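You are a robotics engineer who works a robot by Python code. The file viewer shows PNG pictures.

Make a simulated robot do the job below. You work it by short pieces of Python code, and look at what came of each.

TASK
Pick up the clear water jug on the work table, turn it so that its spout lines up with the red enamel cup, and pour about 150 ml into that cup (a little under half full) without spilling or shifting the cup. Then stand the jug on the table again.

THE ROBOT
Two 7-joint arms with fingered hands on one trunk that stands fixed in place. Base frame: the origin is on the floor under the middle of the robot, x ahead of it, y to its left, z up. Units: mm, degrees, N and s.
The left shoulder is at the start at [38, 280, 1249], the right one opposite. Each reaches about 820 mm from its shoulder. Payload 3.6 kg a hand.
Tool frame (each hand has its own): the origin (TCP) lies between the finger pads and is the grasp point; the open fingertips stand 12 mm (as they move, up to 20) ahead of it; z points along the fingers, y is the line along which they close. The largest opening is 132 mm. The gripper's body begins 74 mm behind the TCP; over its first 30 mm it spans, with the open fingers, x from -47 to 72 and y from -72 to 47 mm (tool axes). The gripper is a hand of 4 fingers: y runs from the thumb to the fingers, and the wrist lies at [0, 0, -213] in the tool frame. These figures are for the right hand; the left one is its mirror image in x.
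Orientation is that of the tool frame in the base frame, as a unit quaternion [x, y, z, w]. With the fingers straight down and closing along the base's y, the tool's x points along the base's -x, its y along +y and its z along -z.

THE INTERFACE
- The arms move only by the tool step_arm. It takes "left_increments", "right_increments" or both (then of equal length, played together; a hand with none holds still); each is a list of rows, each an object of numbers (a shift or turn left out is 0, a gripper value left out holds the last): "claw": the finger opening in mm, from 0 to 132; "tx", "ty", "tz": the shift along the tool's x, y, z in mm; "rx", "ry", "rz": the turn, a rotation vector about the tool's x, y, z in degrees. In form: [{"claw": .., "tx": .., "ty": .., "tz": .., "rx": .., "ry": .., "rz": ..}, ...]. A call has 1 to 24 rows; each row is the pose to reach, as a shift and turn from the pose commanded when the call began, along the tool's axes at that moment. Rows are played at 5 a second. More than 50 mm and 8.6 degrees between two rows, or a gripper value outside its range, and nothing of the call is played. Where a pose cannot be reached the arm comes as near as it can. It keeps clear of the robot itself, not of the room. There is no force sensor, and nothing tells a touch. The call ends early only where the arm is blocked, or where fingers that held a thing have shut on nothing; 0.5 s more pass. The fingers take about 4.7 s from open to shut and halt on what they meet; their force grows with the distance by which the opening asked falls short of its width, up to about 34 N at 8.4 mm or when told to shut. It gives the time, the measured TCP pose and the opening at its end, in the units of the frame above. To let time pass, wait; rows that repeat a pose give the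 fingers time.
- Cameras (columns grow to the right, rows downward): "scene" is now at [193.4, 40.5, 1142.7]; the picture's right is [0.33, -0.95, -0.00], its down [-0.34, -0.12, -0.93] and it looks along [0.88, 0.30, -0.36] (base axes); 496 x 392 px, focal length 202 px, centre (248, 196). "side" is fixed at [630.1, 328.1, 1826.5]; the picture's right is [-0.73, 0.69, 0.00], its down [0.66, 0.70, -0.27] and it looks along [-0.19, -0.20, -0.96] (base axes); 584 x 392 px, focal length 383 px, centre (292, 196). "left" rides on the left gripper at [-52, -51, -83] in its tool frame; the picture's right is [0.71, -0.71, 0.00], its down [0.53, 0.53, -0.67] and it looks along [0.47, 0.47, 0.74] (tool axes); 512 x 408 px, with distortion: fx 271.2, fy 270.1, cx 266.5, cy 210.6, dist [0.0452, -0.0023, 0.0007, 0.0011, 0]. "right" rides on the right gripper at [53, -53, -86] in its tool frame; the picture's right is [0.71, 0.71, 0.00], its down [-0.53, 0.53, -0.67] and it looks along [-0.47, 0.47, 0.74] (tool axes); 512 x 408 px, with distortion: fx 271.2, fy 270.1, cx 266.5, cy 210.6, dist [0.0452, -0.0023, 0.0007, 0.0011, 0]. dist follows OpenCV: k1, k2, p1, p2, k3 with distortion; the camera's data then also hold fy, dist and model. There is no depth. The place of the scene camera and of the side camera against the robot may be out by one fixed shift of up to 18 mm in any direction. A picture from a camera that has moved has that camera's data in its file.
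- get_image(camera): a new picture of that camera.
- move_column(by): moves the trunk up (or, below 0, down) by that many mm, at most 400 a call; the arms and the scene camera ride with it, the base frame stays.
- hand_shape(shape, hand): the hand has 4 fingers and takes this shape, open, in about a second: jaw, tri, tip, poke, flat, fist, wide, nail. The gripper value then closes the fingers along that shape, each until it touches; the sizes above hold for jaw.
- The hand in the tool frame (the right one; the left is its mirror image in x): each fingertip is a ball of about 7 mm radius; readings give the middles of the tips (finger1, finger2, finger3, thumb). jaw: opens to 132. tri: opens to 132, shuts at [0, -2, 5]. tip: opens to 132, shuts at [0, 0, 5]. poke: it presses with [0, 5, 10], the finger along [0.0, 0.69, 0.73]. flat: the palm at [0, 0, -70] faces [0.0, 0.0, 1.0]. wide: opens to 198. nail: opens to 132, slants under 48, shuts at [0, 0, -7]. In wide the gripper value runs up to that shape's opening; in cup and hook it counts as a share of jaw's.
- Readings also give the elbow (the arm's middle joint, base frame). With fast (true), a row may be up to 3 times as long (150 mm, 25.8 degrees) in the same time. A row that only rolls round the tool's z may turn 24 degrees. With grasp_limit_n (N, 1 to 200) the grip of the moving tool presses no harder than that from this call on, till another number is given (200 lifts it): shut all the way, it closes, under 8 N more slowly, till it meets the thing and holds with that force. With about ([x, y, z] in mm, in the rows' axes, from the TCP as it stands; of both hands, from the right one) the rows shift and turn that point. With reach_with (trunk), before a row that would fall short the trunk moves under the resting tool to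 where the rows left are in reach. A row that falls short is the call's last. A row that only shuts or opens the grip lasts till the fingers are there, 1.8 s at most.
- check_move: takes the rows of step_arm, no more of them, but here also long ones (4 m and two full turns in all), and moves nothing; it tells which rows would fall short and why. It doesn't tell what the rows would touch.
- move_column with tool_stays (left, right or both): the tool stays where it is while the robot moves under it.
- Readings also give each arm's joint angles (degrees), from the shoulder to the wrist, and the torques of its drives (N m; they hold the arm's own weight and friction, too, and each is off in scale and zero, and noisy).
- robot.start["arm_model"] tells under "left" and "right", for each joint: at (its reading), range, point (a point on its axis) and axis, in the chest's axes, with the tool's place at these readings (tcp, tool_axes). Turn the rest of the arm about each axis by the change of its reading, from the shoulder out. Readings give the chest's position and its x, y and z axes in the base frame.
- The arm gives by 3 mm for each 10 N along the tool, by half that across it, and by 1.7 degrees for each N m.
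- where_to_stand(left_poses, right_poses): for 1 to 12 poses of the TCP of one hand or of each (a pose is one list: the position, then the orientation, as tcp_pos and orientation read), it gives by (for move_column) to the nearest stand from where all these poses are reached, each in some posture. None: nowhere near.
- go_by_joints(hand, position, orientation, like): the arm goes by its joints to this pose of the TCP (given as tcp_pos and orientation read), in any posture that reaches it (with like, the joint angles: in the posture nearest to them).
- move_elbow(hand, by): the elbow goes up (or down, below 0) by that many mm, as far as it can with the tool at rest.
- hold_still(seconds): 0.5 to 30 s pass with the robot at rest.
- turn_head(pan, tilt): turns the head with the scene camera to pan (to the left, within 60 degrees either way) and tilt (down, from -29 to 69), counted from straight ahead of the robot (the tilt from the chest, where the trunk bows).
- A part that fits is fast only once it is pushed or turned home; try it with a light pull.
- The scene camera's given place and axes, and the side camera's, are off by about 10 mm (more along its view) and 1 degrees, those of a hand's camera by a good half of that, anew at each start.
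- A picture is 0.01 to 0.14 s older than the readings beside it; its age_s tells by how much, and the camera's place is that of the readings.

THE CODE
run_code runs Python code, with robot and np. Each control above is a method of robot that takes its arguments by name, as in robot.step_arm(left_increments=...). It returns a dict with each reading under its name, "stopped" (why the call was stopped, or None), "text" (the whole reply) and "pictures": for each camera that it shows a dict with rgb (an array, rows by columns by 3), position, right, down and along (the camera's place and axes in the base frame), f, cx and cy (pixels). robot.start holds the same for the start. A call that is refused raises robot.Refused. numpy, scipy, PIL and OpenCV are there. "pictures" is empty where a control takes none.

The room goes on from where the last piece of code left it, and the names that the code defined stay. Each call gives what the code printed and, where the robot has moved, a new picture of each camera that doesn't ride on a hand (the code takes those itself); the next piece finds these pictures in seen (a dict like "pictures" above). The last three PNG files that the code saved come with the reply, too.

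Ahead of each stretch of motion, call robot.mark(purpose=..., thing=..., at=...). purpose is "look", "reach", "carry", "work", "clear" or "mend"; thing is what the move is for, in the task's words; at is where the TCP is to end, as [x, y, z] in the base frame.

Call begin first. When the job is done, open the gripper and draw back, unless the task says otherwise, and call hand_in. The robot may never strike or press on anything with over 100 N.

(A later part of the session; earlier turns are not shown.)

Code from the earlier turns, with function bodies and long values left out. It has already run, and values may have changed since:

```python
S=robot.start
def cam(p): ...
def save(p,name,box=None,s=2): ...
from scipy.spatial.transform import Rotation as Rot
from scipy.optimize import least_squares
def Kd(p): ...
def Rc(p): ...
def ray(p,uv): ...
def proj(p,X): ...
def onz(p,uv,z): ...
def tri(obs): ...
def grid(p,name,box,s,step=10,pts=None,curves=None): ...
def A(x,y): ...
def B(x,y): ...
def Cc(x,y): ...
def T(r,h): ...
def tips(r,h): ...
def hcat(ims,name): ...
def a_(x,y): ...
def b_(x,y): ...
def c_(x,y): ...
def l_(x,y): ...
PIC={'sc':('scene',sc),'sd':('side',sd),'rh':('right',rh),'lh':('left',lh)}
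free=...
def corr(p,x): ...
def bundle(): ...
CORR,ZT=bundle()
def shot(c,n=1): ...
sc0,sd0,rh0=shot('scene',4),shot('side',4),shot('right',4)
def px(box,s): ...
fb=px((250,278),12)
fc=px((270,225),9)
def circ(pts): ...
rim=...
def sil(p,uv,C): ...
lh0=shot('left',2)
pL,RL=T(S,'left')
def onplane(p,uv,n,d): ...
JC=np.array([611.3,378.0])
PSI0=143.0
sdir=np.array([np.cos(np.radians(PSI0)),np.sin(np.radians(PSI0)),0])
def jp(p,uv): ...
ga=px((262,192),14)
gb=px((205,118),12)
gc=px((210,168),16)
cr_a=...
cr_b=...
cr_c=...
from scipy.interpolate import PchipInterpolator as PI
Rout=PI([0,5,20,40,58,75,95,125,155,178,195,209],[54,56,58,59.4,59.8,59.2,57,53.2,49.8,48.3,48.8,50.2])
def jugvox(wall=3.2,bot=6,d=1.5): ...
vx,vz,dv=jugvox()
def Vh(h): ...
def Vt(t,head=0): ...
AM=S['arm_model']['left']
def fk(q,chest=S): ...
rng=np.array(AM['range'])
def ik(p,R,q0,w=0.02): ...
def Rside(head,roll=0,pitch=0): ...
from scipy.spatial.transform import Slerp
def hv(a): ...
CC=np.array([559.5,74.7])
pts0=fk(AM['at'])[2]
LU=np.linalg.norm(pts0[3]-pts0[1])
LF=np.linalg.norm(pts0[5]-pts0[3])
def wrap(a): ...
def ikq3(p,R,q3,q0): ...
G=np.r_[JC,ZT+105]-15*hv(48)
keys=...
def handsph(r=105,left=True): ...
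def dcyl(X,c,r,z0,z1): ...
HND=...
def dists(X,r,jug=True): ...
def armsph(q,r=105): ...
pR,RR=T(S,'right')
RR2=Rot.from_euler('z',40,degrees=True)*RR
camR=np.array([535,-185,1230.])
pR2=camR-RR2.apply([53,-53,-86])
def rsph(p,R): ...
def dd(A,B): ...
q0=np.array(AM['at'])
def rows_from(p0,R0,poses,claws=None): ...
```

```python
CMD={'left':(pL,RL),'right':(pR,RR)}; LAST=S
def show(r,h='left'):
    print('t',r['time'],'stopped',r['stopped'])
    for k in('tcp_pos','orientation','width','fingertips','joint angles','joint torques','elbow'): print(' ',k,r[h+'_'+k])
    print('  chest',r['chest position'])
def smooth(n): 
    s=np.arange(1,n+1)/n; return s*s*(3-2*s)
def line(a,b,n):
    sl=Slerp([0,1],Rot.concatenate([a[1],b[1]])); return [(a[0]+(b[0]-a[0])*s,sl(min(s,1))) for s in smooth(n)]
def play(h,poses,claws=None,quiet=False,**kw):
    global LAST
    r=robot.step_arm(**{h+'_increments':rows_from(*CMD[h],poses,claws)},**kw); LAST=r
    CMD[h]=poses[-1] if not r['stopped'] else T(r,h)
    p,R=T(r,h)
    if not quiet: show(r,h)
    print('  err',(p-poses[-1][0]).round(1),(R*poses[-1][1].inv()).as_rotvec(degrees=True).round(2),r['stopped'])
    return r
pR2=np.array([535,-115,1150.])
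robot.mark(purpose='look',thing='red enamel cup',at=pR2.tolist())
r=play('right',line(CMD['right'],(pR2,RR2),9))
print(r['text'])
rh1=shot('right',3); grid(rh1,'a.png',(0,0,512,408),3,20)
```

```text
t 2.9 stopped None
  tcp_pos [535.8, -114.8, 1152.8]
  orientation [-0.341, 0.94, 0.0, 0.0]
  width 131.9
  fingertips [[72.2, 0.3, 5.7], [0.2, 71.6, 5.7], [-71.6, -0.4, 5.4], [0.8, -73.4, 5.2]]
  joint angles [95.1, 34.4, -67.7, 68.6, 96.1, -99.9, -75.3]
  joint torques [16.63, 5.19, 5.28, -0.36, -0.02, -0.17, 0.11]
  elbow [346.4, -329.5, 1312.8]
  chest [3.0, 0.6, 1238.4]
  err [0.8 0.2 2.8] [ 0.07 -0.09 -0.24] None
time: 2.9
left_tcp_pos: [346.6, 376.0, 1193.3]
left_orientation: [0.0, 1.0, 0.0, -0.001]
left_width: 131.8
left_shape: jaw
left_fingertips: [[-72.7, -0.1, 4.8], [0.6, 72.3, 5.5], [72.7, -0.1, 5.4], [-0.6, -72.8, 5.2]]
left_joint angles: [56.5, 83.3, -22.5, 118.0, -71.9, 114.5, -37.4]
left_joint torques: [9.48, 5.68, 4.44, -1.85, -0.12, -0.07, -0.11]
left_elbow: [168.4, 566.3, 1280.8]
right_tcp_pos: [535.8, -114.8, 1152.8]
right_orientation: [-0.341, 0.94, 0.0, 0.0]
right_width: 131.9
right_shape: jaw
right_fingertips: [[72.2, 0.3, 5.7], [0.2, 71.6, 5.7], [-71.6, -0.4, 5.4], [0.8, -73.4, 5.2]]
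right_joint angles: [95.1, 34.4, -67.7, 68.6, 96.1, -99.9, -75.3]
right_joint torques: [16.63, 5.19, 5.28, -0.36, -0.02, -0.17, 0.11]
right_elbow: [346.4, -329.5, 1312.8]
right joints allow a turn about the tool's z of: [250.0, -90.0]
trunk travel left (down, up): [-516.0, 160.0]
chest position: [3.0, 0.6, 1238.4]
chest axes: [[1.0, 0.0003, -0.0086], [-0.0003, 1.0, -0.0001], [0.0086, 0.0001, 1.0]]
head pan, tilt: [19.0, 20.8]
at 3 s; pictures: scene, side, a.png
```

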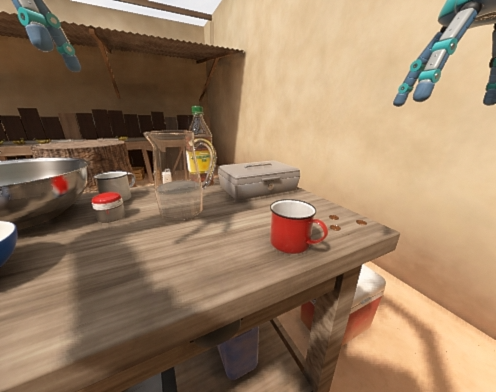

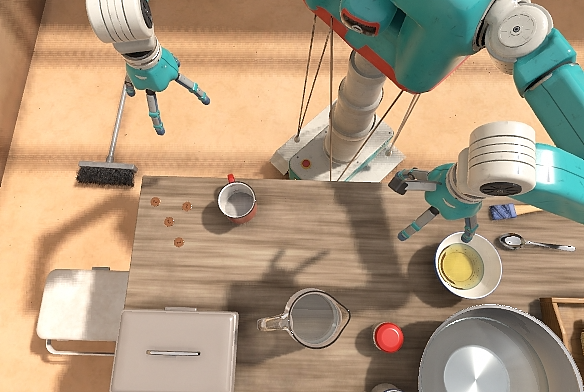

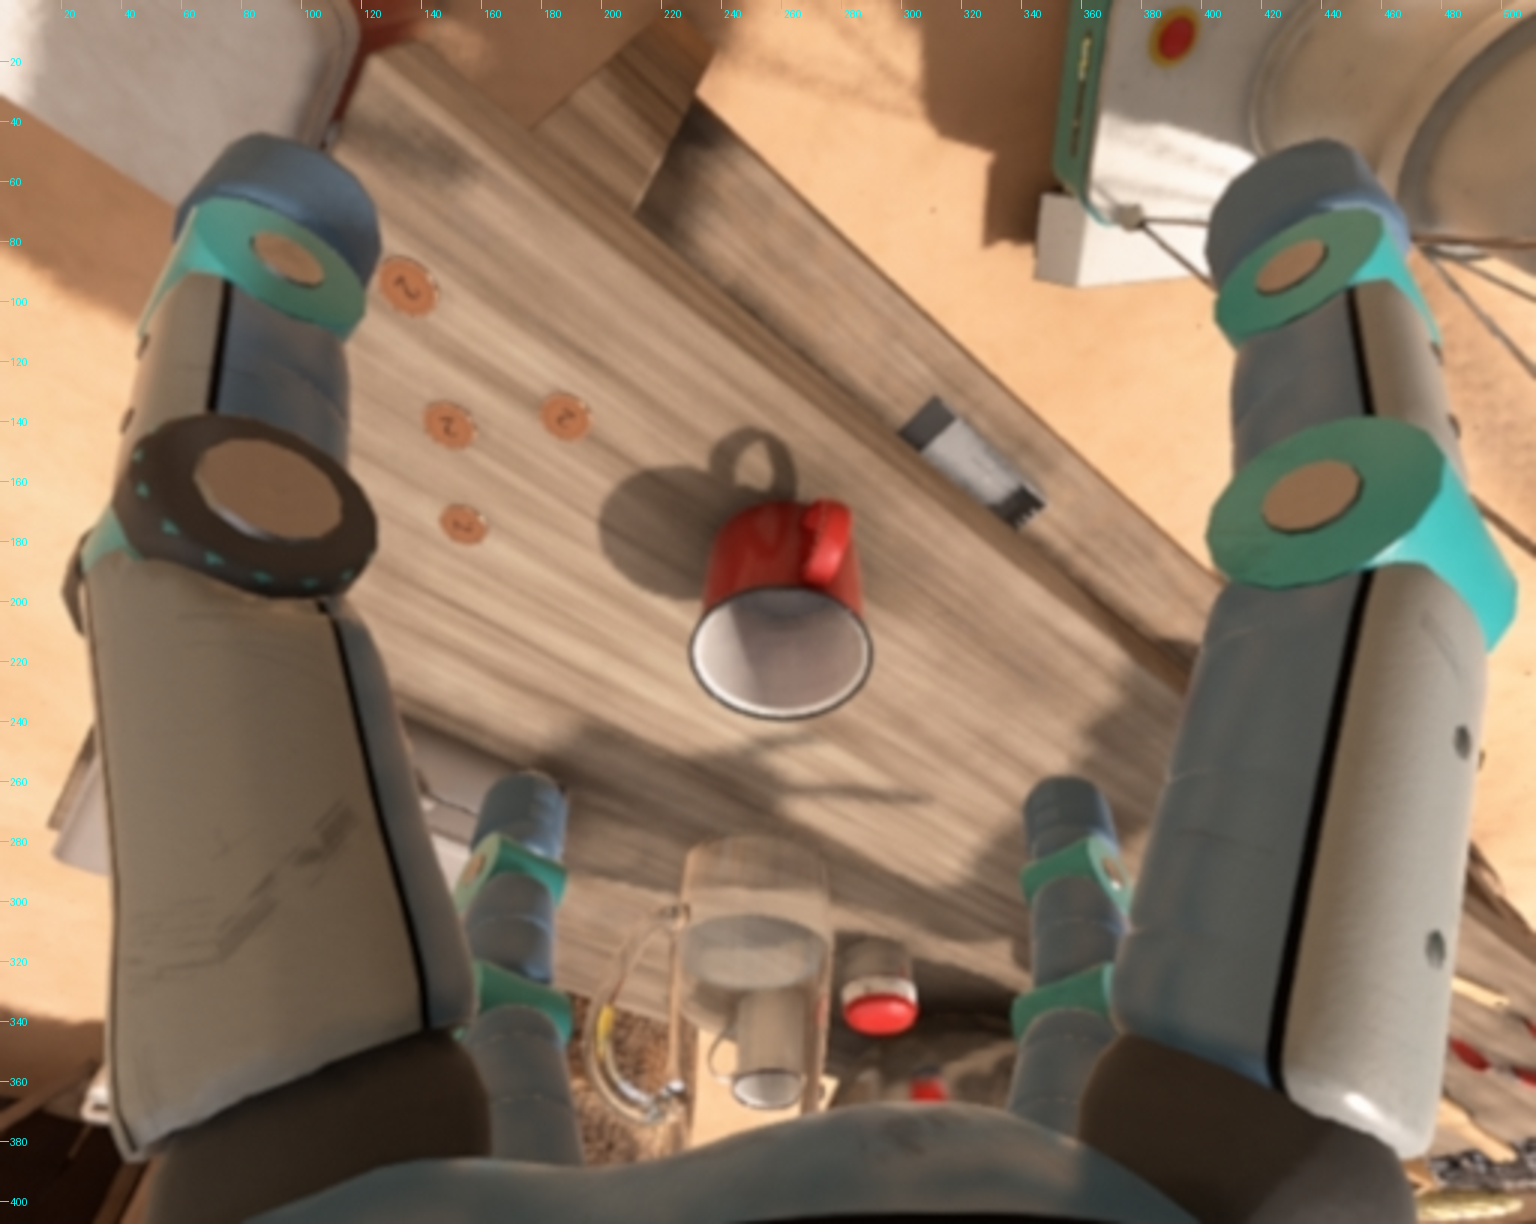

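```python
raw1=dict(rh1['raw']);raw1['rgb']=rh1['rgb'];PIC['r1']=('right',raw1)
for n,q in[('c1',(409,286)),('c2',(566,416)),('c3',(449,425)),('c4',(463,524)),('corner',(369,57)),('cup',(781,657)),('jar',(880,1017))]: free[n][1]['r1']=l_(*q)
free['cup'][1]['rh']=c_(725,463); free['cup'][1]['sc']=A(864,591)
CORR,ZT=bundle()
def recorr(p,c):
    q=dict(p['raw']);q['rgb']=p['rgb'];q['raw']=p['raw'];return corr(q,CORR[c])
sc0,sd0,rh0,rh1,lh0=recorr(sc0,'scene'),recorr(sd0,'side'),recorr(rh0,'right'),recorr(rh1,'right'),recorr(lh0,'left')
for z in(1088,1090,1092):print(z,circ([onz(sd0,fb(*q),z) for q in rim]),circ([onz(rh0,fc(*q),z) for q in[(660,867),(560,880),(480,908),(420,955),(407,990),(430,1040),(500,1075),(600,1088)]]))
for z in (958,960,962): print(z,circ([onz(sc0,ga(*q),z) for q in cr_a]),circ([onz(rh0,gb(*q),z) for q in cr_b]),circ([onz(sd0,gc(*q),z) for q in cr_c]))
for qm in([54,74,-66,128,-35,-35,-95],[54,74,-70,130,-30,-45,-100]):
    qm=np.array(qm,float);pm,Rm,_=fk(qm);u=(pm-pL)/np.linalg.norm(pm-pL)
    print(pm.round(),Rm.apply([0,0,1]).round(2),Rm.apply([-.707,-.707,0]).round(2),[int(np.linalg.norm(np.cross(fk(q0+(qm-q0)*s)[0]-pL,u))) for s in np.linspace(0,1,9)],dists(*armsph(qm)))
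```

```text
cost 14.939273816755042 159 table 878.9 2.2
scene [-0.6  17.41  2.86 -0.76  0.13 -0.47] [1.96 2.39 1.13 0.4  0.24 0.19]
side [ 1.86 -1.46 16.8  -0.23  0.26 -0.28] [3.73 4.16 2.17 0.31 0.26 0.18]
right [ 1.99 -0.54 -3.1   0.13 -0.01 -0.5 ] [1.   0.93 1.13 0.2  0.17 0.24]
left [ -2.93  -2.06 -14.15  -0.19  -0.38  -0.23] [1.39 1.29 1.22 0.41 0.39 0.32]
c1 [704.7 -82.4 880.3] [1.3 1.2 2.2]
c2 [654.9 -19.6 880.4] [1.1 1.1 2.2]
c3 [711.8 -19.3 880.4] [1.3 1.1 2.2]
c4 [725.7  36.8 880.4] [1.3 1.3 2.2]
corner [ 685.8 -159.9  878.8] [1.3 1.3 2.2]
sh1 [553.5 222.3 878.8] [1.6 1.7 2.2]
sh2 [476.8 299.9 878.9] [1.7 2.  2.2]
h1 [906.9 196.8 962.7] [2.5 1.9 4.4]
h2 [831.1 271.3 963.1] [2.1 1.7 3.2]
lock [811.2 174.4 909. ] [6.5 3.3 5.5]
jar [518.6 525.2 935.6] [1.8 2.2 2.7]
cup [559.7  74.4 957.8] [1.  1.  1.8]
bowl [279.5 539.5 945.5] [3.1 3.9 7.5]
spoon [ 37.  706.  886.8] [ 8.5  7.3 11.5]
brush [ 74.2 546.4 896.4] [ 8.8  5.3 12.6]
spout [ 560.   415.2 1088. ] [1.6 1.5 2.2]
[-0.3  0.9 -0.7 -0.   0.5 -0.4  0.7  0.1 -0.1  0.1 -0.7 -0.4  0.   0.5
  0.5 -0.3  0.2 -0.6  0.6 -0.3 -0.5  0.   0.7  0.3 -0.7 -0.3 -1.3  1.
  0.2  0.1  0.3 -0.3  0.8 -0.6 -0.1  0.5 -0.3 -0.8 -1.1 -0.7 -0.  -0.3
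  0.7  0.1  0.   0.1  0.  -0.2 -0.   0.2 -0.2  0.1  0.1  0.2  0.1  0.2
 -0.1  0.2  0.1 -0.2 -0.   0.   0.   0.1 -0.  -0.2  0.   0.  -0.   0.
 -0.  -0.5 -0.6  0.2 -0.3 -0.  -0.4 -0.5 -0.3  0.1 -1.2 -0.   0.  -1.
  0.5  1.4 -0.3  0.2 -0.1  0.   0.   0.1 -0.  -0.2 -0.2 -0.2  0.5  0.
  0.3  0.2  0.3  0.5  0.3  0.5  0.   1.9  0.3 -0.1  0.1  0.7  0.2 -0.2
  0.5 -0.5 -0.4  0.1 -0.2 -0.2  0.5  0.  -0.  -0.  -0.   0.  -0.1 -0.1
 -0.  -0.   0.1  0.1  0.   0.2 -0.   0.2 -0. ]
1088 (array([611.4, 378.7,  49. ]), np.float64(0.23)) (array([611.7, 376.4,  48.7]), np.float64(0.34))
1090 (array([611.4, 378.5,  48.9]), np.float64(0.23)) (array([609.5, 372.3,  48.3]), np.float64(0.34))
1092 (array([611.4, 378.4,  48.7]), np.float64(0.23)) (array([607.2, 368.3,  47.8]), np.float64(0.33))
958 (array([561. ,  74.3,  44.9]), np.float64(0.73)) (array([560.4,  74.7,  43.6]), np.float64(0.26)) (array([559.7,  74.7,  43.7]), np.float64(0.4))
960 (array([556.5,  73.9,  44.4]), np.float64(0.72)) (array([559.3,  73.9,  43.3]), np.float64(0.26)) (array([559.8,  75.3,  43.6]), np.float64(0.39))
962 (array([552.1,  73.5,  43.9]), np.float64(0.71)) (array([558.1,  73.1,  43.1]), np.float64(0.25)) (array([560. ,  75.9,  43.5]), np.float64(0.39))
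[ 519.  183. 1180.] [ 0.83 -0.55  0.07] [0.09 0.27 0.96] [1, 37, 70, 95, 107, 103, 83, 47, 0] {'jug': 106, 'handle': 146, 'cup': 163, 'jar': 271, 'bowl': 184, 'basin': 176, 'table': 200, 'box': 216, 'head': 202}
[ 521.  206. 1152.] [ 0.9  -0.43  0.02] [0.1  0.26 0.96] [1, 42, 83, 115, 131, 127, 102, 58, 0] {'jug': 90, 'handle': 134, 'cup': 148, 'jar': 252, 'bowl': 175, 'basin': 173, 'table': 173, 'box': 210, 'head': 190}
at 3 s; pictures: none, as the robot has not moved
```

```python
JC=np.array([611.6,378.3]);CC=np.array([560.0,74.6]);ZR=958.2;ZT=879.0
pm=np.array([505,220,1125.]);Rm=Rside(-18,-8,6)
qm,e=ik(pm,Rm,np.array([54,72,-75,130,-30,-50,-100.]));u=(pm-pL)/np.linalg.norm(pm-pL)
print(qm.round(),e,[int(np.linalg.norm(np.cross(fk(q0+(qm-q0)*s)[0]-pL,u))) for s in np.linspace(0,1,9)])
ds=[dists(*armsph(q0+(qm-q0)*s)) for s in np.linspace(0,1,13)];md={k:min(d[k] for d in ds) for k in ds[0]};print(md)
HG=49.0; HGRIP=105; CZ=15
G=np.r_[JC,ZT+HGRIP]-CZ*hv(HG)
assert min(md.values())>70 and e<1
robot.mark(purpose='reach',thing='clear water jug',at=G.round(1).tolist())
r=robot.hand_shape(shape='wide',hand='left');show(r)
r=robot.go_by_joints(hand='left',position=pm.tolist(),orientation=Rm.as_quat().tolist(),like=qm.tolist());show(r);LAST=r
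CMD['left']=(pm,Rm)
print(r['text'])
l1=shot('left');grid(l1,'a.png',(0,0,512,408),2.5,20)
```

```text
[  59.   75.  -78.  135.  -21.  -57. -112.] 0.0038285551683924003 [1, 49, 99, 140, 161, 157, 126, 70, 0]
{'jug': 88, 'handle': 147, 'cup': 126, 'jar': 219, 'bowl': 182, 'basin': 184, 'table': 157, 'box': 230, 'head': 111}
t 3.8 stopped None
  tcp_pos [346.7, 375.9, 1193.3]
  orientation [0.0, 1.0, 0.0, -0.001]
  width 189.7
  fingertips [[-104.3, 0.1, -16.3], [0.6, 104.6, -16.6], [103.9, 0.3, -16.8], [-0.2, -100.8, -13.8]]
  joint angles [56.5, 83.3, -22.5, 118.0, -71.9, 114.5, -37.4]
  joint torques [9.65, 5.64, 4.52, -1.77, -0.12, -0.06, -0.1]
  elbow [168.4, 566.3, 1280.8]
  chest [3.0, 0.6, 1238.4]
t 9.0 stopped None
  tcp_pos [506.9, 219.2, 1124.3]
  orientation [-0.221, 0.71, -0.387, 0.545]
  width 195.4
  fingertips [[-104.2, 0.2, -18.0], [0.0, 104.2, -17.7], [103.6, -0.3, -17.5], [0.1, -105.6, -19.0]]
  joint angles [56.9, 74.5, -75.4, 135.2, -20.0, -56.3, -114.2]
  joint torques [10.5, 4.93, 5.05, 0.87, -0.66, -0.08, -0.05]
  elbow [203.0, 545.0, 1230.1]
  chest [3.4, 0.7, 1240.2]
time: 9.0
left_tcp_pos: [506.9, 219.2, 1124.3]
left_orientation: [-0.221, 0.71, -0.387, 0.545]
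left_width: 195.4
left_shape: wide
left_fingertips: [[-104.2, 0.2, -18.0], [0.0, 104.2, -17.7], [103.6, -0.3, -17.5], [0.1, -105.6, -19.0]]
left_joint angles: [56.9, 74.5, -75.4, 135.2, -20.0, -56.3, -114.2]
left_joint torques: [10.5, 4.93, 5.05, 0.87, -0.66, -0.08, -0.05]
left_elbow: [203.0, 545.0, 1230.1]
right_tcp_pos: [536.1, -115.3, 1152.5]
right_orientation: [-0.341, 0.94, 0.0, 0.0]
right_width: 131.9
right_shape: jaw
right_fingertips: [[72.2, 0.3, 5.7], [0.2, 71.6, 5.7], [-71.6, -0.4, 5.4], [0.8, -73.4, 5.2]]
right_joint angles: [95.0, 34.5, -68.1, 68.7, 96.3, -99.4, -75.4]
right_joint torques: [16.48, 4.93, 5.36, -0.25, -0.01, -0.16, 0.09]
right_elbow: [347.0, -329.6, 1316.0]
trunk travel left (down, up): [-516.0, 160.0]
chest position: [3.4, 0.7, 1240.2]
chest axes: [[1.0, 0.0, -0.0084], [0.0, 1.0, 0.0], [0.0084, 0.0, 1.0]]
head pan, tilt: [19.0, 20.8]
at 9 s; pictures: scene, side, a.png
```

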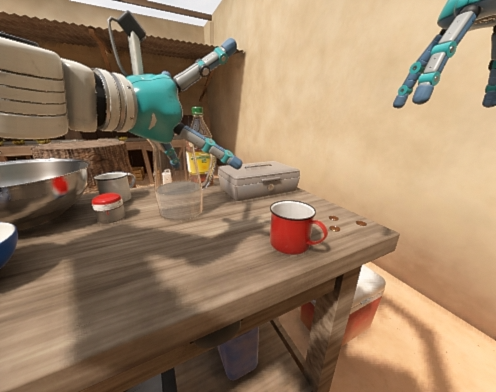

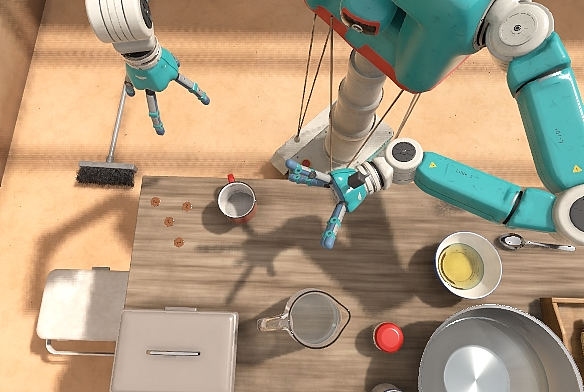

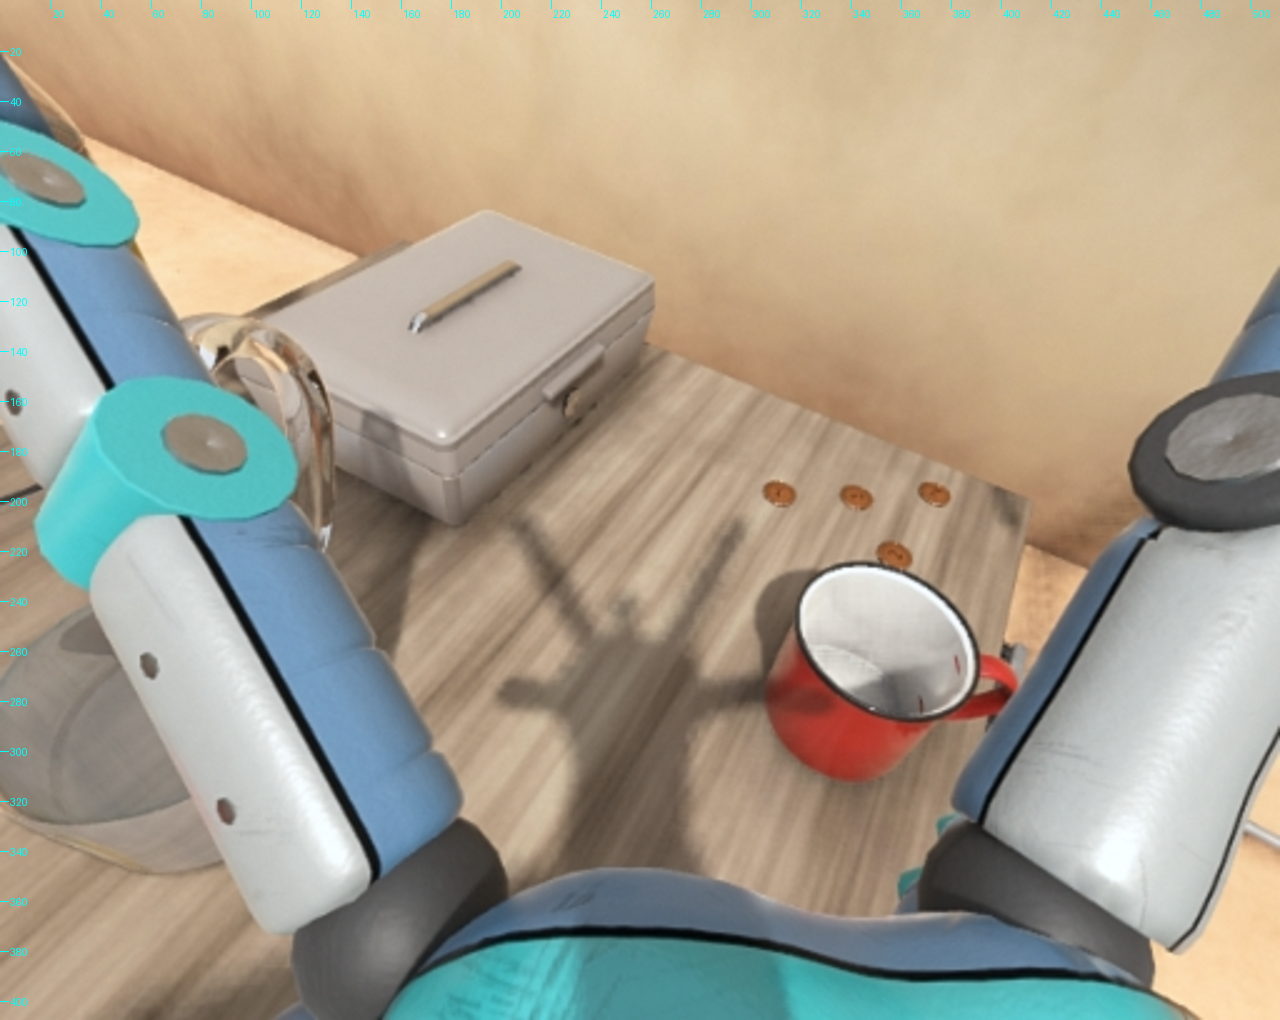

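```python
rawl=dict(l1['raw']);rawl['rgb']=l1['rgb'];PIC['l1']=('left',rawl);f25=px((0,0),2.5)
for n,q in[('c1',(934,494)),('c2',(894,554)),('c3',(856,497)),('c4',(779,493)),('corner',(1030,499)),('cup',(887,634)),('h1',(517,265)),('h2',(413,322)),('lock',(575,403))]: free[n][1]['l1']=f25(*q)
CORR,ZT=bundle()
sc0,sd0,rh0,rh1,lh0,l1=recorr(sc0,'scene'),recorr(sd0,'side'),recorr(rh0,'right'),recorr(rh1,'right'),recorr(lh0,'left'),recorr(l1,'left')
print(circ([onz(sd0,fb(*q),ZT+209) for q in rim]))
from scipy.interpolate import CubicSpline
def approach(s):
    k=[0,.42,.8,1]
    hd=PI(k,[-18,16,43,HG])(s);ro=PI(k,[-8,-2,0,0])(s);pi_=PI(k,[6,3,0,0])(s)
    pts=[pm,np.r_[JC,1035]-135*hv(32),np.r_[JC,ZT+HGRIP+1]-62*hv(43),np.r_[JC,ZT+HGRIP]-CZ*hv(HG)]
    return PI(k,np.array(pts))(s),Rside(hd,ro,pi_)
q=np.array(LAST['left_joint angles'])
for s in np.linspace(0,1,11)[1:]:
    q,e=ik(*approach(s),q);print(round(s,1),approach(s)[0].round(),q.round(),round(e,1),dists(*armsph(q)))
G=approach(1)[0]
test=[approach(s) for s in(.2,.4,.6,.8,1)]+[(G+[0,0,40],Rside(HG)),(np.array([545,300,1040.]),Rside(15)),(np.array([480,190,1040.]),Rside(-30)),(np.array([430,50,1050.]),Rside(-70)),(np.array([425,40,1030.]),Rside(-70,-40)),(np.array([425,40,1010.]),Rside(-70,-75,-5))]
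print(robot.check_move(left_increments=rows_from(*CMD['left'],test))['text'])
```

```text
cost 18.126028276317122 177 table 878.8 1.9
scene [-0.88 17.67  3.   -0.7   0.19 -0.44] [1.74 2.12 1.05 0.32 0.2  0.17]
side [ 1.41 -1.77 17.02 -0.24  0.27 -0.27] [3.52 3.61 2.12 0.26 0.25 0.09]
right [ 1.92 -0.53 -3.05  0.13 -0.02 -0.5 ] [0.98 0.89 1.13 0.16 0.15 0.19]
left [ -3.4   -1.6  -15.08  -0.07  -0.26  -0.26] [1.12 0.99 1.05 0.24 0.18 0.18]
c1 [704.7 -82.5 880.3] [1.2 1.1 2. ]
c2 [655.3 -19.6 880.4] [1.1 0.9 2. ]
c3 [711.9 -19.3 880.4] [1.2 1.  2. ]
c4 [725.8  36.9 880.3] [1.2 1.  2. ]
corner [ 686.3 -159.7  878.8] [1.2 1.1 2. ]
sh1 [553.7 222.2 878.8] [1.4 1.6 2. ]
sh2 [477.  299.8 878.9] [1.4 1.9 2. ]
h1 [907.1 195.5 961.3] [2.5 1.3 3. ]
h2 [830.8 270.5 964.5] [2.1 1.2 2.5]
lock [806.4 171.8 912.1] [3.3 1.3 3.1]
jar [519.1 524.8 936. ] [1.1 2.1 2.3]
cup [559.7  74.2 958. ] [0.8 0.8 1.4]
bowl [279.3 539.6 944.5] [2.6 3.6 6.1]
spoon [ 35.3 706.8 884.3] [6.2 5.8 7.5]
brush [ 72.6 546.6 894. ] [6.7 4.3 8.6]
spout [ 560.1  414.8 1088.2] [1.4 1.5 1.9]
[-0.2  1.  -0.6  0.   0.7 -0.3  1.   0.2  0.1  0.1 -0.8 -0.4 -0.1  0.4
  0.5 -0.3  0.1 -0.6  1.1 -0.2 -0.2 -0.2  0.6  0.1 -1.  -0.1 -1.1  1.
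  0.3  0.1  0.4 -0.3  0.9 -0.7 -0.1  0.5 -0.2 -0.7 -1.2 -0.7  0.  -0.2
  0.5 -0.1 -0.2  0.1 -0.1  0.3 -0.  -0.  -0.1  0.2 -0.4  0.1  0.2  0.7
  0.1  0.2  0.2  0.2 -0.1  0.1  0.2 -0.1 -0.1 -0.  -0.2 -0.1  0.1  0.3
  0.1 -0.2  0.1  0.   0.2 -0.4 -0.1 -0.1  0.3 -0.8 -0.8 -0.1 -0.1  0.9
  0.6 -0.  -0.4 -0.4 -0.4  0.1 -1.2  0.1  0.  -1.   0.6  1.3 -0.3  0.2
 -0.  -0.1 -0.5  0.4  0.7 -0.6 -0.3 -0.4 -0.4 -0.1  0.2 -0.2  0.9 -0.3
  0.5  0.5 -0.3  1.  -0.  -0.2 -0.3  0.4  0.1  2.   0.3 -0.   0.1  0.5
  0.3 -0.1  0.4 -0.5 -0.4  0.  -0.2 -0.1  0.5 -0.1 -0.   0.  -0.  -0.
 -0.   0.1 -0.3 -0.3 -0.1  0.  -0.1 -0.1 -0.   0.3 -0.   0.2 -0. ]
(array([611.5, 378.3,  49. ]), np.float64(0.23))
0.1 [ 501.  246. 1100.] [  53.   72.  -77.  135.  -24.  -67. -115.] 0.0 {'jug': 82, 'handle': 156, 'cup': 111, 'jar': 186, 'bowl': 157, 'basin': 164, 'table': 134, 'box': 241, 'head': 158}
0.2 [ 498.  270. 1077.] [  49.   69.  -78.  133.  -28.  -76. -116.] 0.0 {'jug': 81, 'handle': 168, 'cup': 105, 'jar': 159, 'bowl': 138, 'basin': 148, 'table': 113, 'box': 253, 'head': 153}
0.3 [ 497.  289. 1057.] [  47.   65.  -78.  130.  -30.  -85. -117.] 0.0 {'jug': 84, 'handle': 173, 'cup': 106, 'jar': 139, 'bowl': 120, 'basin': 134, 'table': 93, 'box': 239, 'head': 150}
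0.4 [ 497.  304. 1038.] [  45.   60.  -79.  126.  -31.  -92. -118.] 0.0 {'jug': 89, 'handle': 179, 'cup': 111, 'jar': 127, 'bowl': 103, 'basin': 122, 'table': 76, 'box': 224, 'head': 149}
0.5 [ 503.  314. 1021.] [  45.   55.  -78.  121.  -31.  -99. -119.] 0.0 {'jug': 90, 'handle': 158, 'cup': 116, 'jar': 121, 'bowl': 90, 'basin': 115, 'table': 60, 'box': 205, 'head': 151}
0.6 [ 521.  321. 1004.] [  45.   48.  -77.  111.  -30. -103. -119.] 0.0 {'jug': 78, 'handle': 129, 'cup': 120, 'jar': 116, 'bowl': 77, 'basin': 115, 'table': 43, 'box': 174, 'head': 166}
0.7 [545. 327. 991.] [  46.   42.  -75.  100.  -29. -105. -118.] 0.0 {'jug': 60, 'handle': 99, 'cup': 118, 'jar': 111, 'bowl': 75, 'basin': 123, 'table': 30, 'box': 140, 'head': 191}
0.8 [566. 336. 985.] [  48.   38.  -73.   90.  -27. -105. -118.] 0.0 {'jug': 43, 'handle': 73, 'cup': 86, 'jar': 105, 'bowl': 77, 'basin': 133, 'table': 24, 'box': 111, 'head': 212}
0.9 [584. 350. 984.] [  49.   36.  -72.   83.  -25. -103. -117.] 0.0 {'jug': 28, 'handle': 47, 'cup': 68, 'jar': 95, 'bowl': 82, 'basin': 139, 'table': 24, 'box': 92, 'head': 227}
1.0 [602. 367. 984.] [  50.   35.  -71.   77.  -24. -101. -117.] 0.0 {'jug': 10, 'handle': 20, 'cup': 61, 'jar': 81, 'bowl': 87, 'basin': 143, 'table': 23, 'box': 79, 'head': 240}
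every row is in reach
left fingertips at the last pose, as now bent (base frame): [[505.0, 83.0, 957.0], [373.0, 32.0, 919.0], [333.0, 30.0, 1060.0], [465.0, 83.0, 1099.0]]
at 9 s; pictures: scene, side
```

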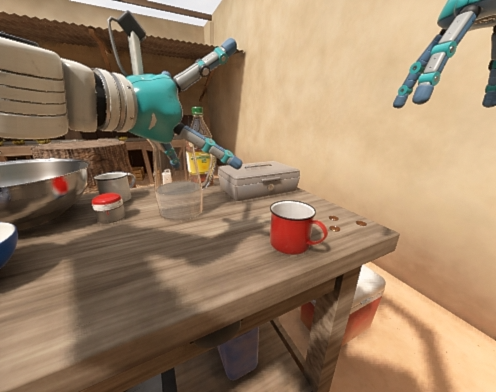

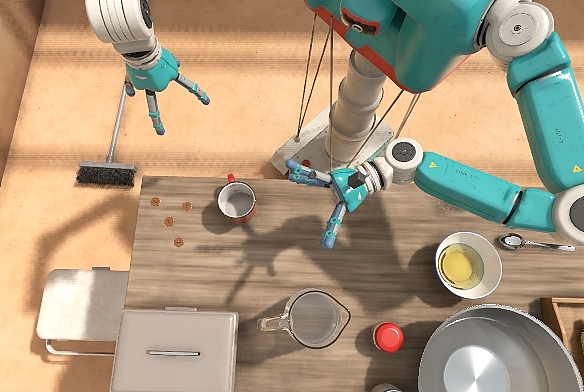

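```python
def trap(n,a=.25):
    s=np.arange(1,n+1)/n;v=1/(1-a)
    return np.where(s<a,v*s*s/(2*a),np.where(s>1-a,1-v*(1-s)**2/(2*a),v*(s-a/2)))
r=play('left',[approach(.8*s) for s in trap(15)])
l2=shot('left',3);r2=shot('right',2)
def jugpts(pj,Rj,hs=(0,58,120,178,209),n=48,water=None):
    a=np.linspace(0,2*np.pi,n,endpoint=False);L=[]
    for h in hs:
        aa=wrap(np.degrees(a));R_=Rout(h)+13.5*np.clip((h-175)/34,0,1)**1.3*np.exp(-(np.radians(aa)/0.42)**2)
        L.append(np.c_[R_*np.cos(a),R_*np.sin(a),np.full(n,h)])
    if water: L.append(np.c_[(Rout(water)-3.2)*np.cos(a),(Rout(water)-3.2)*np.sin(a),np.full(n,water)])
    L.append(np.c_[HND[:,0],np.zeros(len(HND)),HND[:,1]])
    return pj+Rj.apply(np.vstack(L))
PJ0=np.r_[JC,ZT];RJ0=Rot.from_euler('z',PSI0,degrees=True)
grid(l2,'a.png',(0,0,512,408),3,20,proj(l2,jugpts(PJ0,RJ0,water=70)))
grid(l2,'b.png',(120,0,420,370),4,20)
```

```text
t 12.4 stopped None
  tcp_pos [564.5, 334.7, 986.2]
  orientation [-0.49, 0.51, -0.013, 0.706]
  width 195.7
  fingertips [[-104.2, 0.2, -18.0], [0.0, 104.2, -17.7], [103.6, -0.3, -17.5], [0.1, -105.6, -19.0]]
  joint angles [47.9, 38.6, -73.8, 91.3, -26.6, -105.5, -117.8]
  joint torques [12.73, 3.63, 4.29, 1.62, -0.75, -0.11, -0.06]
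  elbow [264.8, 422.9, 1082.8]
  chest [2.3, -0.1, 1239.1]
  err [-1.8 -1.3  1.4] [ 0.    0.13 -0.2 ] None
at 12 s; pictures: scene, side, a.png, b.png
```

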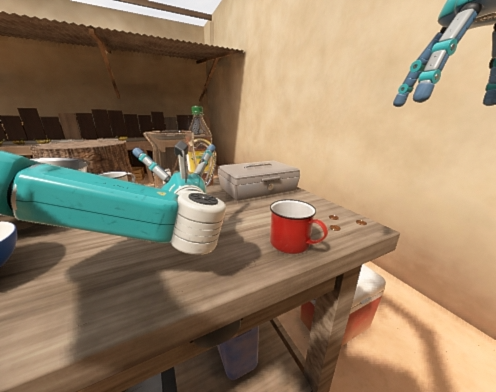

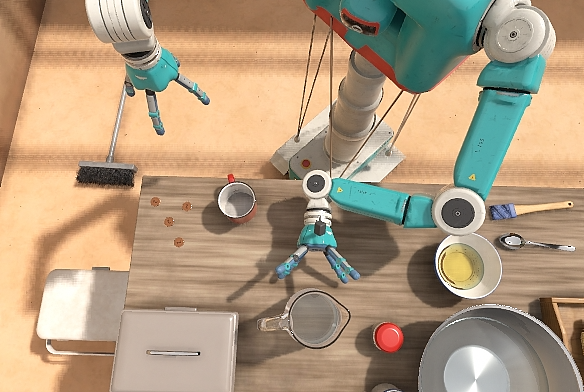

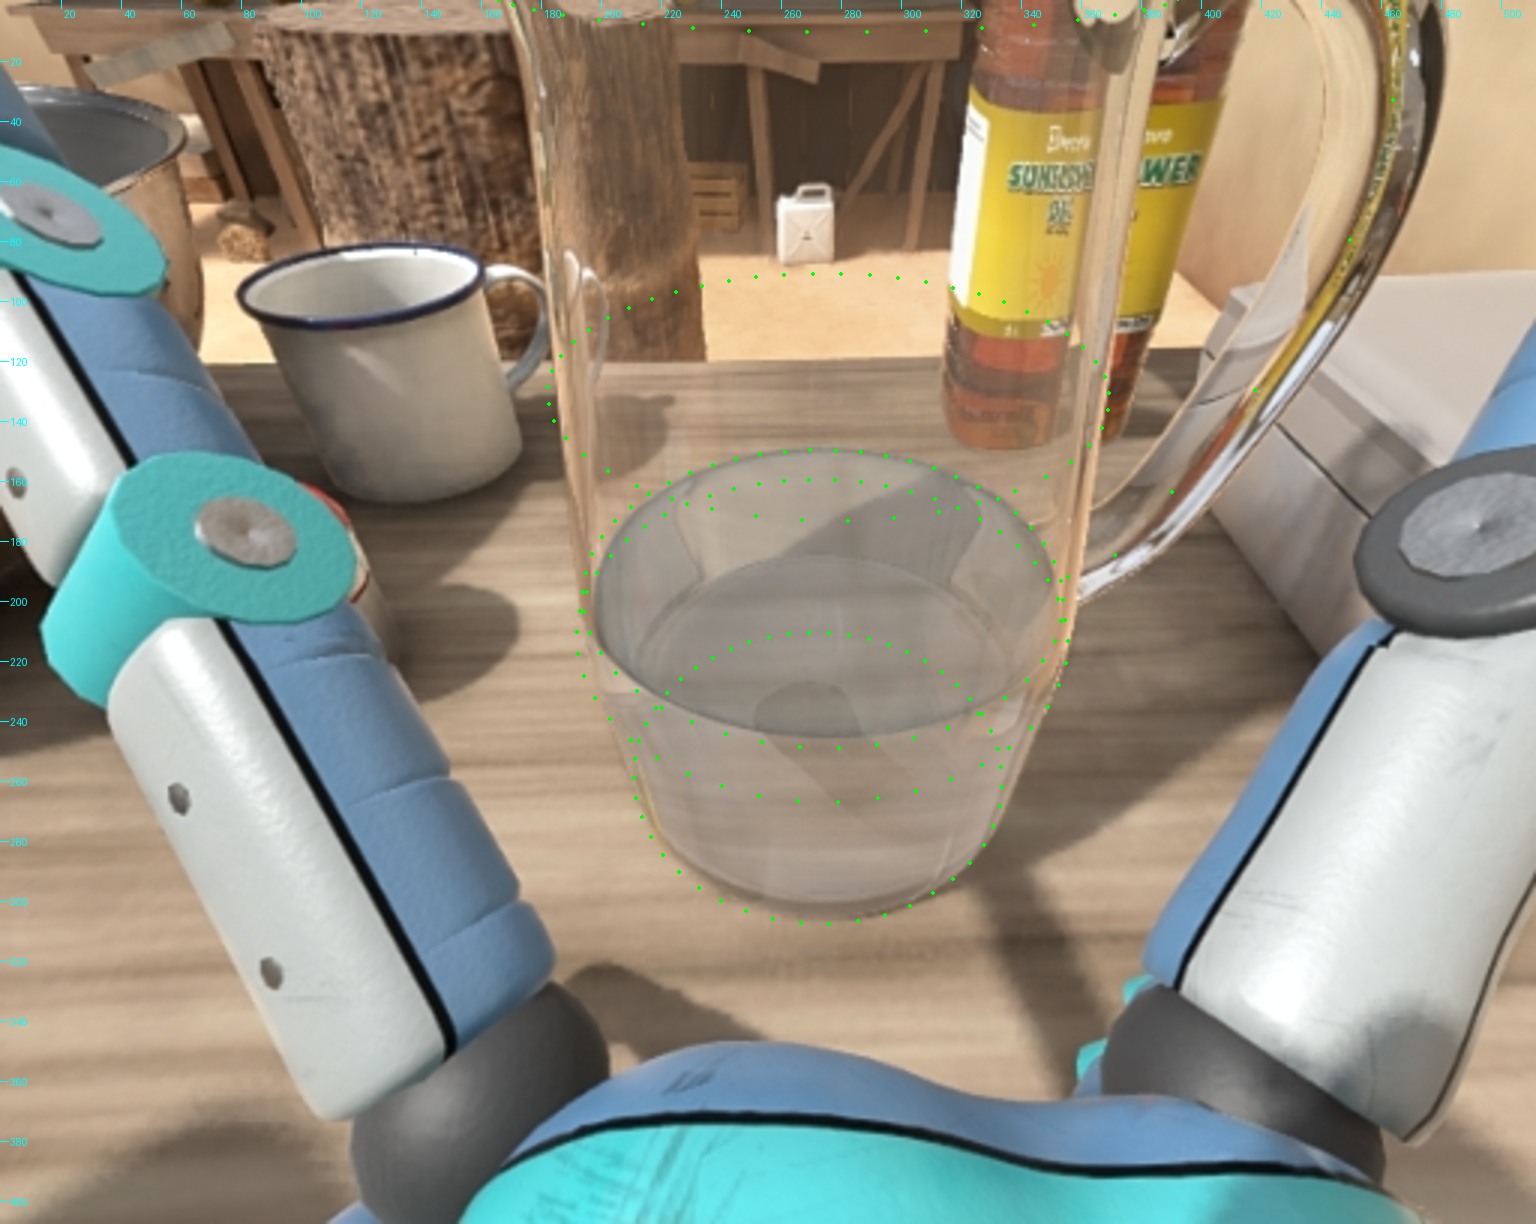

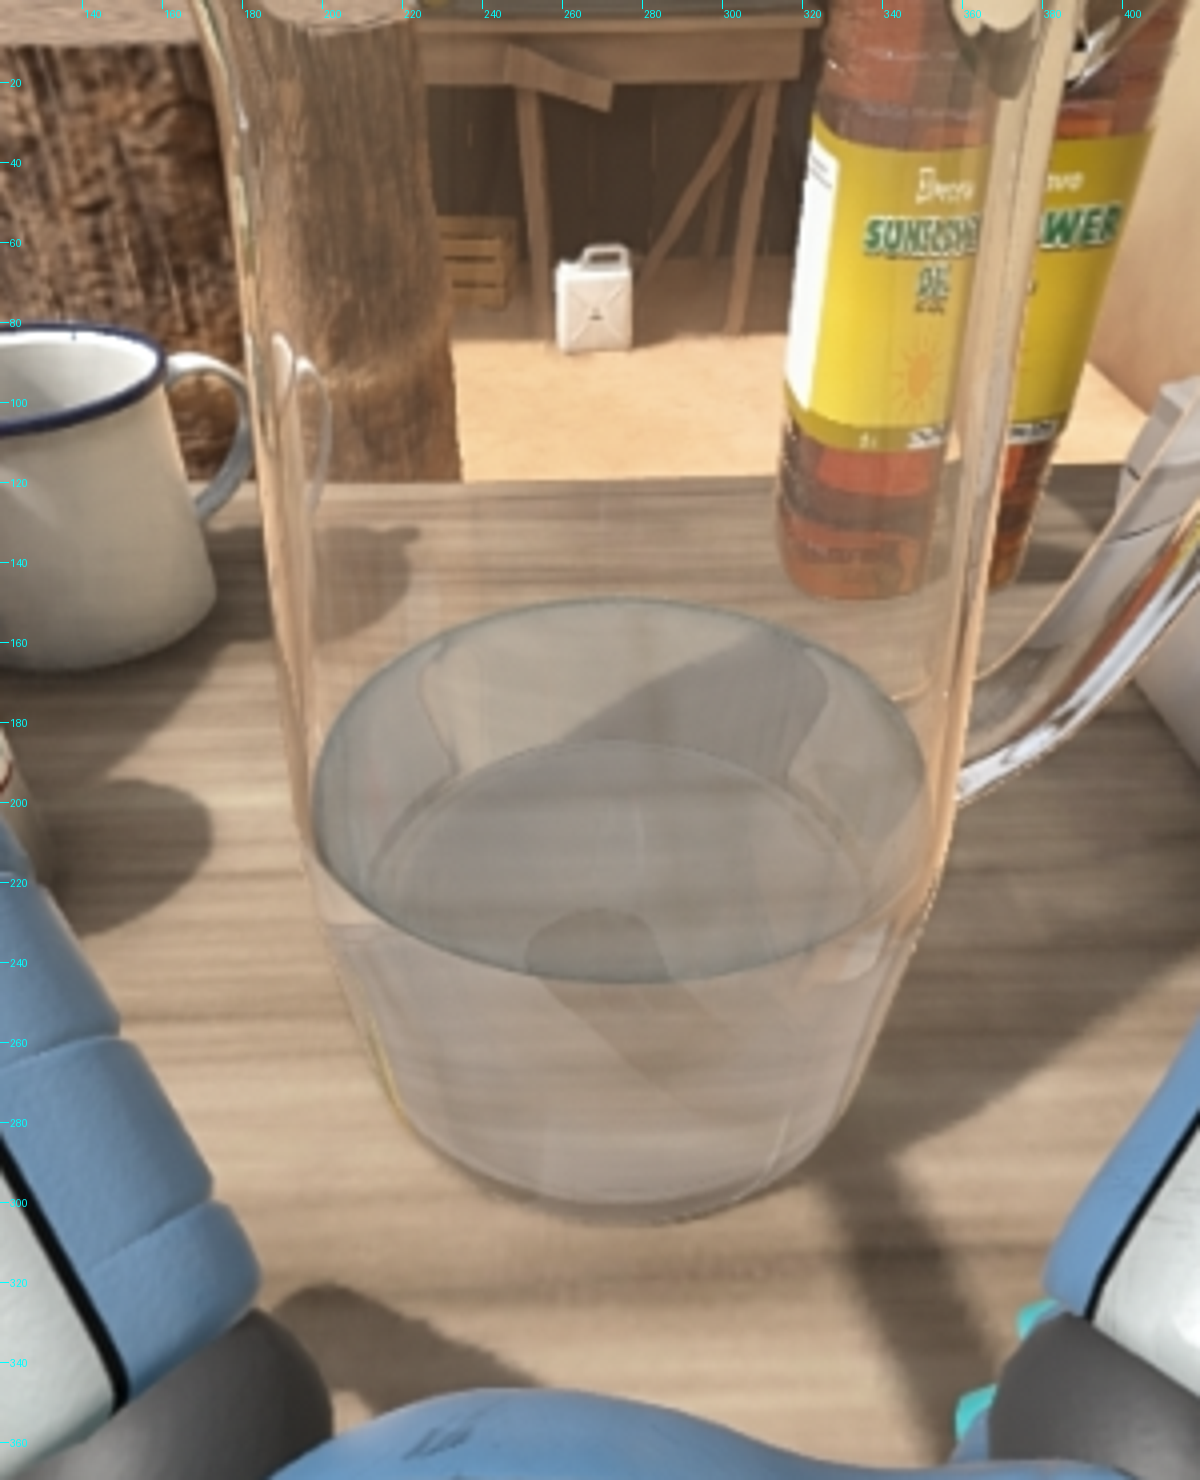

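```python
f4=px((120,0),4)
w2=[(313,800),(335,722),(400,655),(500,611),(615,597),(730,614),(830,660),(895,720),(925,795),(905,885),(830,945),(730,975),(630,984),(520,972),(420,943),(345,890)]
for z in(946,948,949,950,952):print(z,circ([onz(l2,f4(*q),z) for q in w2]))
Ls=[(198,5),(222,100),(235,220),(245,360),(260,500),(274,640),(291,790),(310,900),(340,1000),(378,1090)]
Rs=[(1068,20),(1055,120),(1035,260),(1012,400),(992,540),(975,680),(957,810),(935,900),(895,1010),(860,1090)]
def sil2(p,uv,C):
    o,v=ray(p,uv);t=np.linspace(50,400,1400);X=o+t[:,None]*v;h=X[:,2]-ZT
    d=np.hypot(*(X[:,:2]-C).T)-Rout(np.clip(h,5,209));i=d.argmin();return round(float(h[i])),round(float(d[i]),1)
print([sil2(l2,f4(*q),JC) for q in Ls]);print([sil2(l2,f4(*q),JC) for q in Rs])
```

```text
946 (array([615.1, 381.2,  56.3]), np.float64(1.06))
948 (array([613.2, 379.4,  55.4]), np.float64(1.05))
949 (array([612.2, 378.6,  54.9]), np.float64(1.04))
950 (array([611.2, 377.7,  54.4]), np.float64(1.03))
952 (array([609.2, 376. ,  53.5]), np.float64(1.01))
[(177, -1.3), (169, -2.2), (158, -1.9), (142, -1.3), (124, -1.6), (102, -2.1), (75, -2.6), (54, -2.1), (30, -2.0), (-9, -2.9)]
[(176, -2.1), (167, -1.3), (154, -0.7), (139, -0.8), (120, -0.8), (98, -0.7), (75, -0.4), (58, -0.3), (32, -0.5), (12, -0.2)]
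at 12 s; pictures: none, as the robot has not moved
```

```python
JC=np.array([612.1,377.9]);PJ0=np.r_[JC,ZT]
Rout=PI([0,5,20,40,58,75,95,125,155,178,195,209],[52.5,54.8,56.8,58.2,58.6,57.8,55.7,52.0,48.6,47.0,48.0,50.0])
CZ=13
G=np.r_[JC,ZT+HGRIP]-CZ*hv(HG)
n=7
r=play('left',line(CMD['left'],(G,Rside(HG)),n),[194,192,189,186,183,180,177])
l3=shot('left',2);r_pre=r
r=play('left',[CMD['left']]*3,[0,0,0]);print(r['text'][:300])
l4=shot('left',2);r4=shot('right',2);s4=shot('side',2);r_grip=r
hcat([grid(l3,None,(0,0,512,408),1.7,0),grid(l4,None,(0,0,512,408),1.7,0)],'a.png')
hcat([grid(r4,None,(190,250,340,390),6,10),grid(s4,None,(245,230,385,370),6,10)],'b.png')
```

```text
t 14.3 stopped None
  tcp_pos [601.5, 368.8, 982.9]
  orientation [-0.514, 0.483, 0.024, 0.708]
  width 180.6
  fingertips [[-93.8, 0.0, -8.2], [-0.1, 94.5, -8.4], [95.4, 0.3, -7.8], [-0.6, -94.3, -9.5]]
  joint angles [50.2, 35.7, -71.1, 77.9, -24.0, -100.7, -116.5]
  joint torques [13.92, 3.92, 4.12, 0.79, -0.83, -0.17, -0.07]
  elbow [274.3, 407.0, 1085.8]
  chest [2.4, -0.2, 1239.1]
  err [-2.1  0.7 -0.9] [ 0.29 -0.04 -0.28] None
t 16.8 stopped None
  tcp_pos [601.3, 367.3, 982.5]
  orientation [-0.515, 0.485, 0.024, 0.707]
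  width 138.1
  fingertips [[-70.5, -0.1, 5.8], [-0.4, 79.6, 0.2], [83.7, 0.2, -2.5], [0.4, -73.9, 4.3]]
  joint angles [50.2, 35.7, -71.1, 78.1, -23.8, -100.8, -116.8]
  joint torques [15.26, 4.32, 4.62, -0.13, -0.97, 0.1, 0.01]
  elbow [274.3, 407.0, 1085.8]
  chest [1.8, -0.5, 1239.1]
  err [-2.3 -0.8 -1.3] [ 0.15  0.17 -0.34] None
time: 16.8
left_tcp_pos: [601.3, 367.3, 982.5]
left_orientation: [-0.515, 0.485, 0.024, 0.707]
left_width: 138.1
left_shape: wide
left_fingertips: [[-70.5, -0.1, 5.8], [-0.4, 79.6, 0.2], [83.7, 0.2, -2.5], [0.4, -73.9, 4.3]]
left_joint angles: [50.2, 35.7, -71.1, 78.1, -23.8, -100.8, -116.8]
left_jo
at 17 s; pictures: scene, side, a.png, b.png
```

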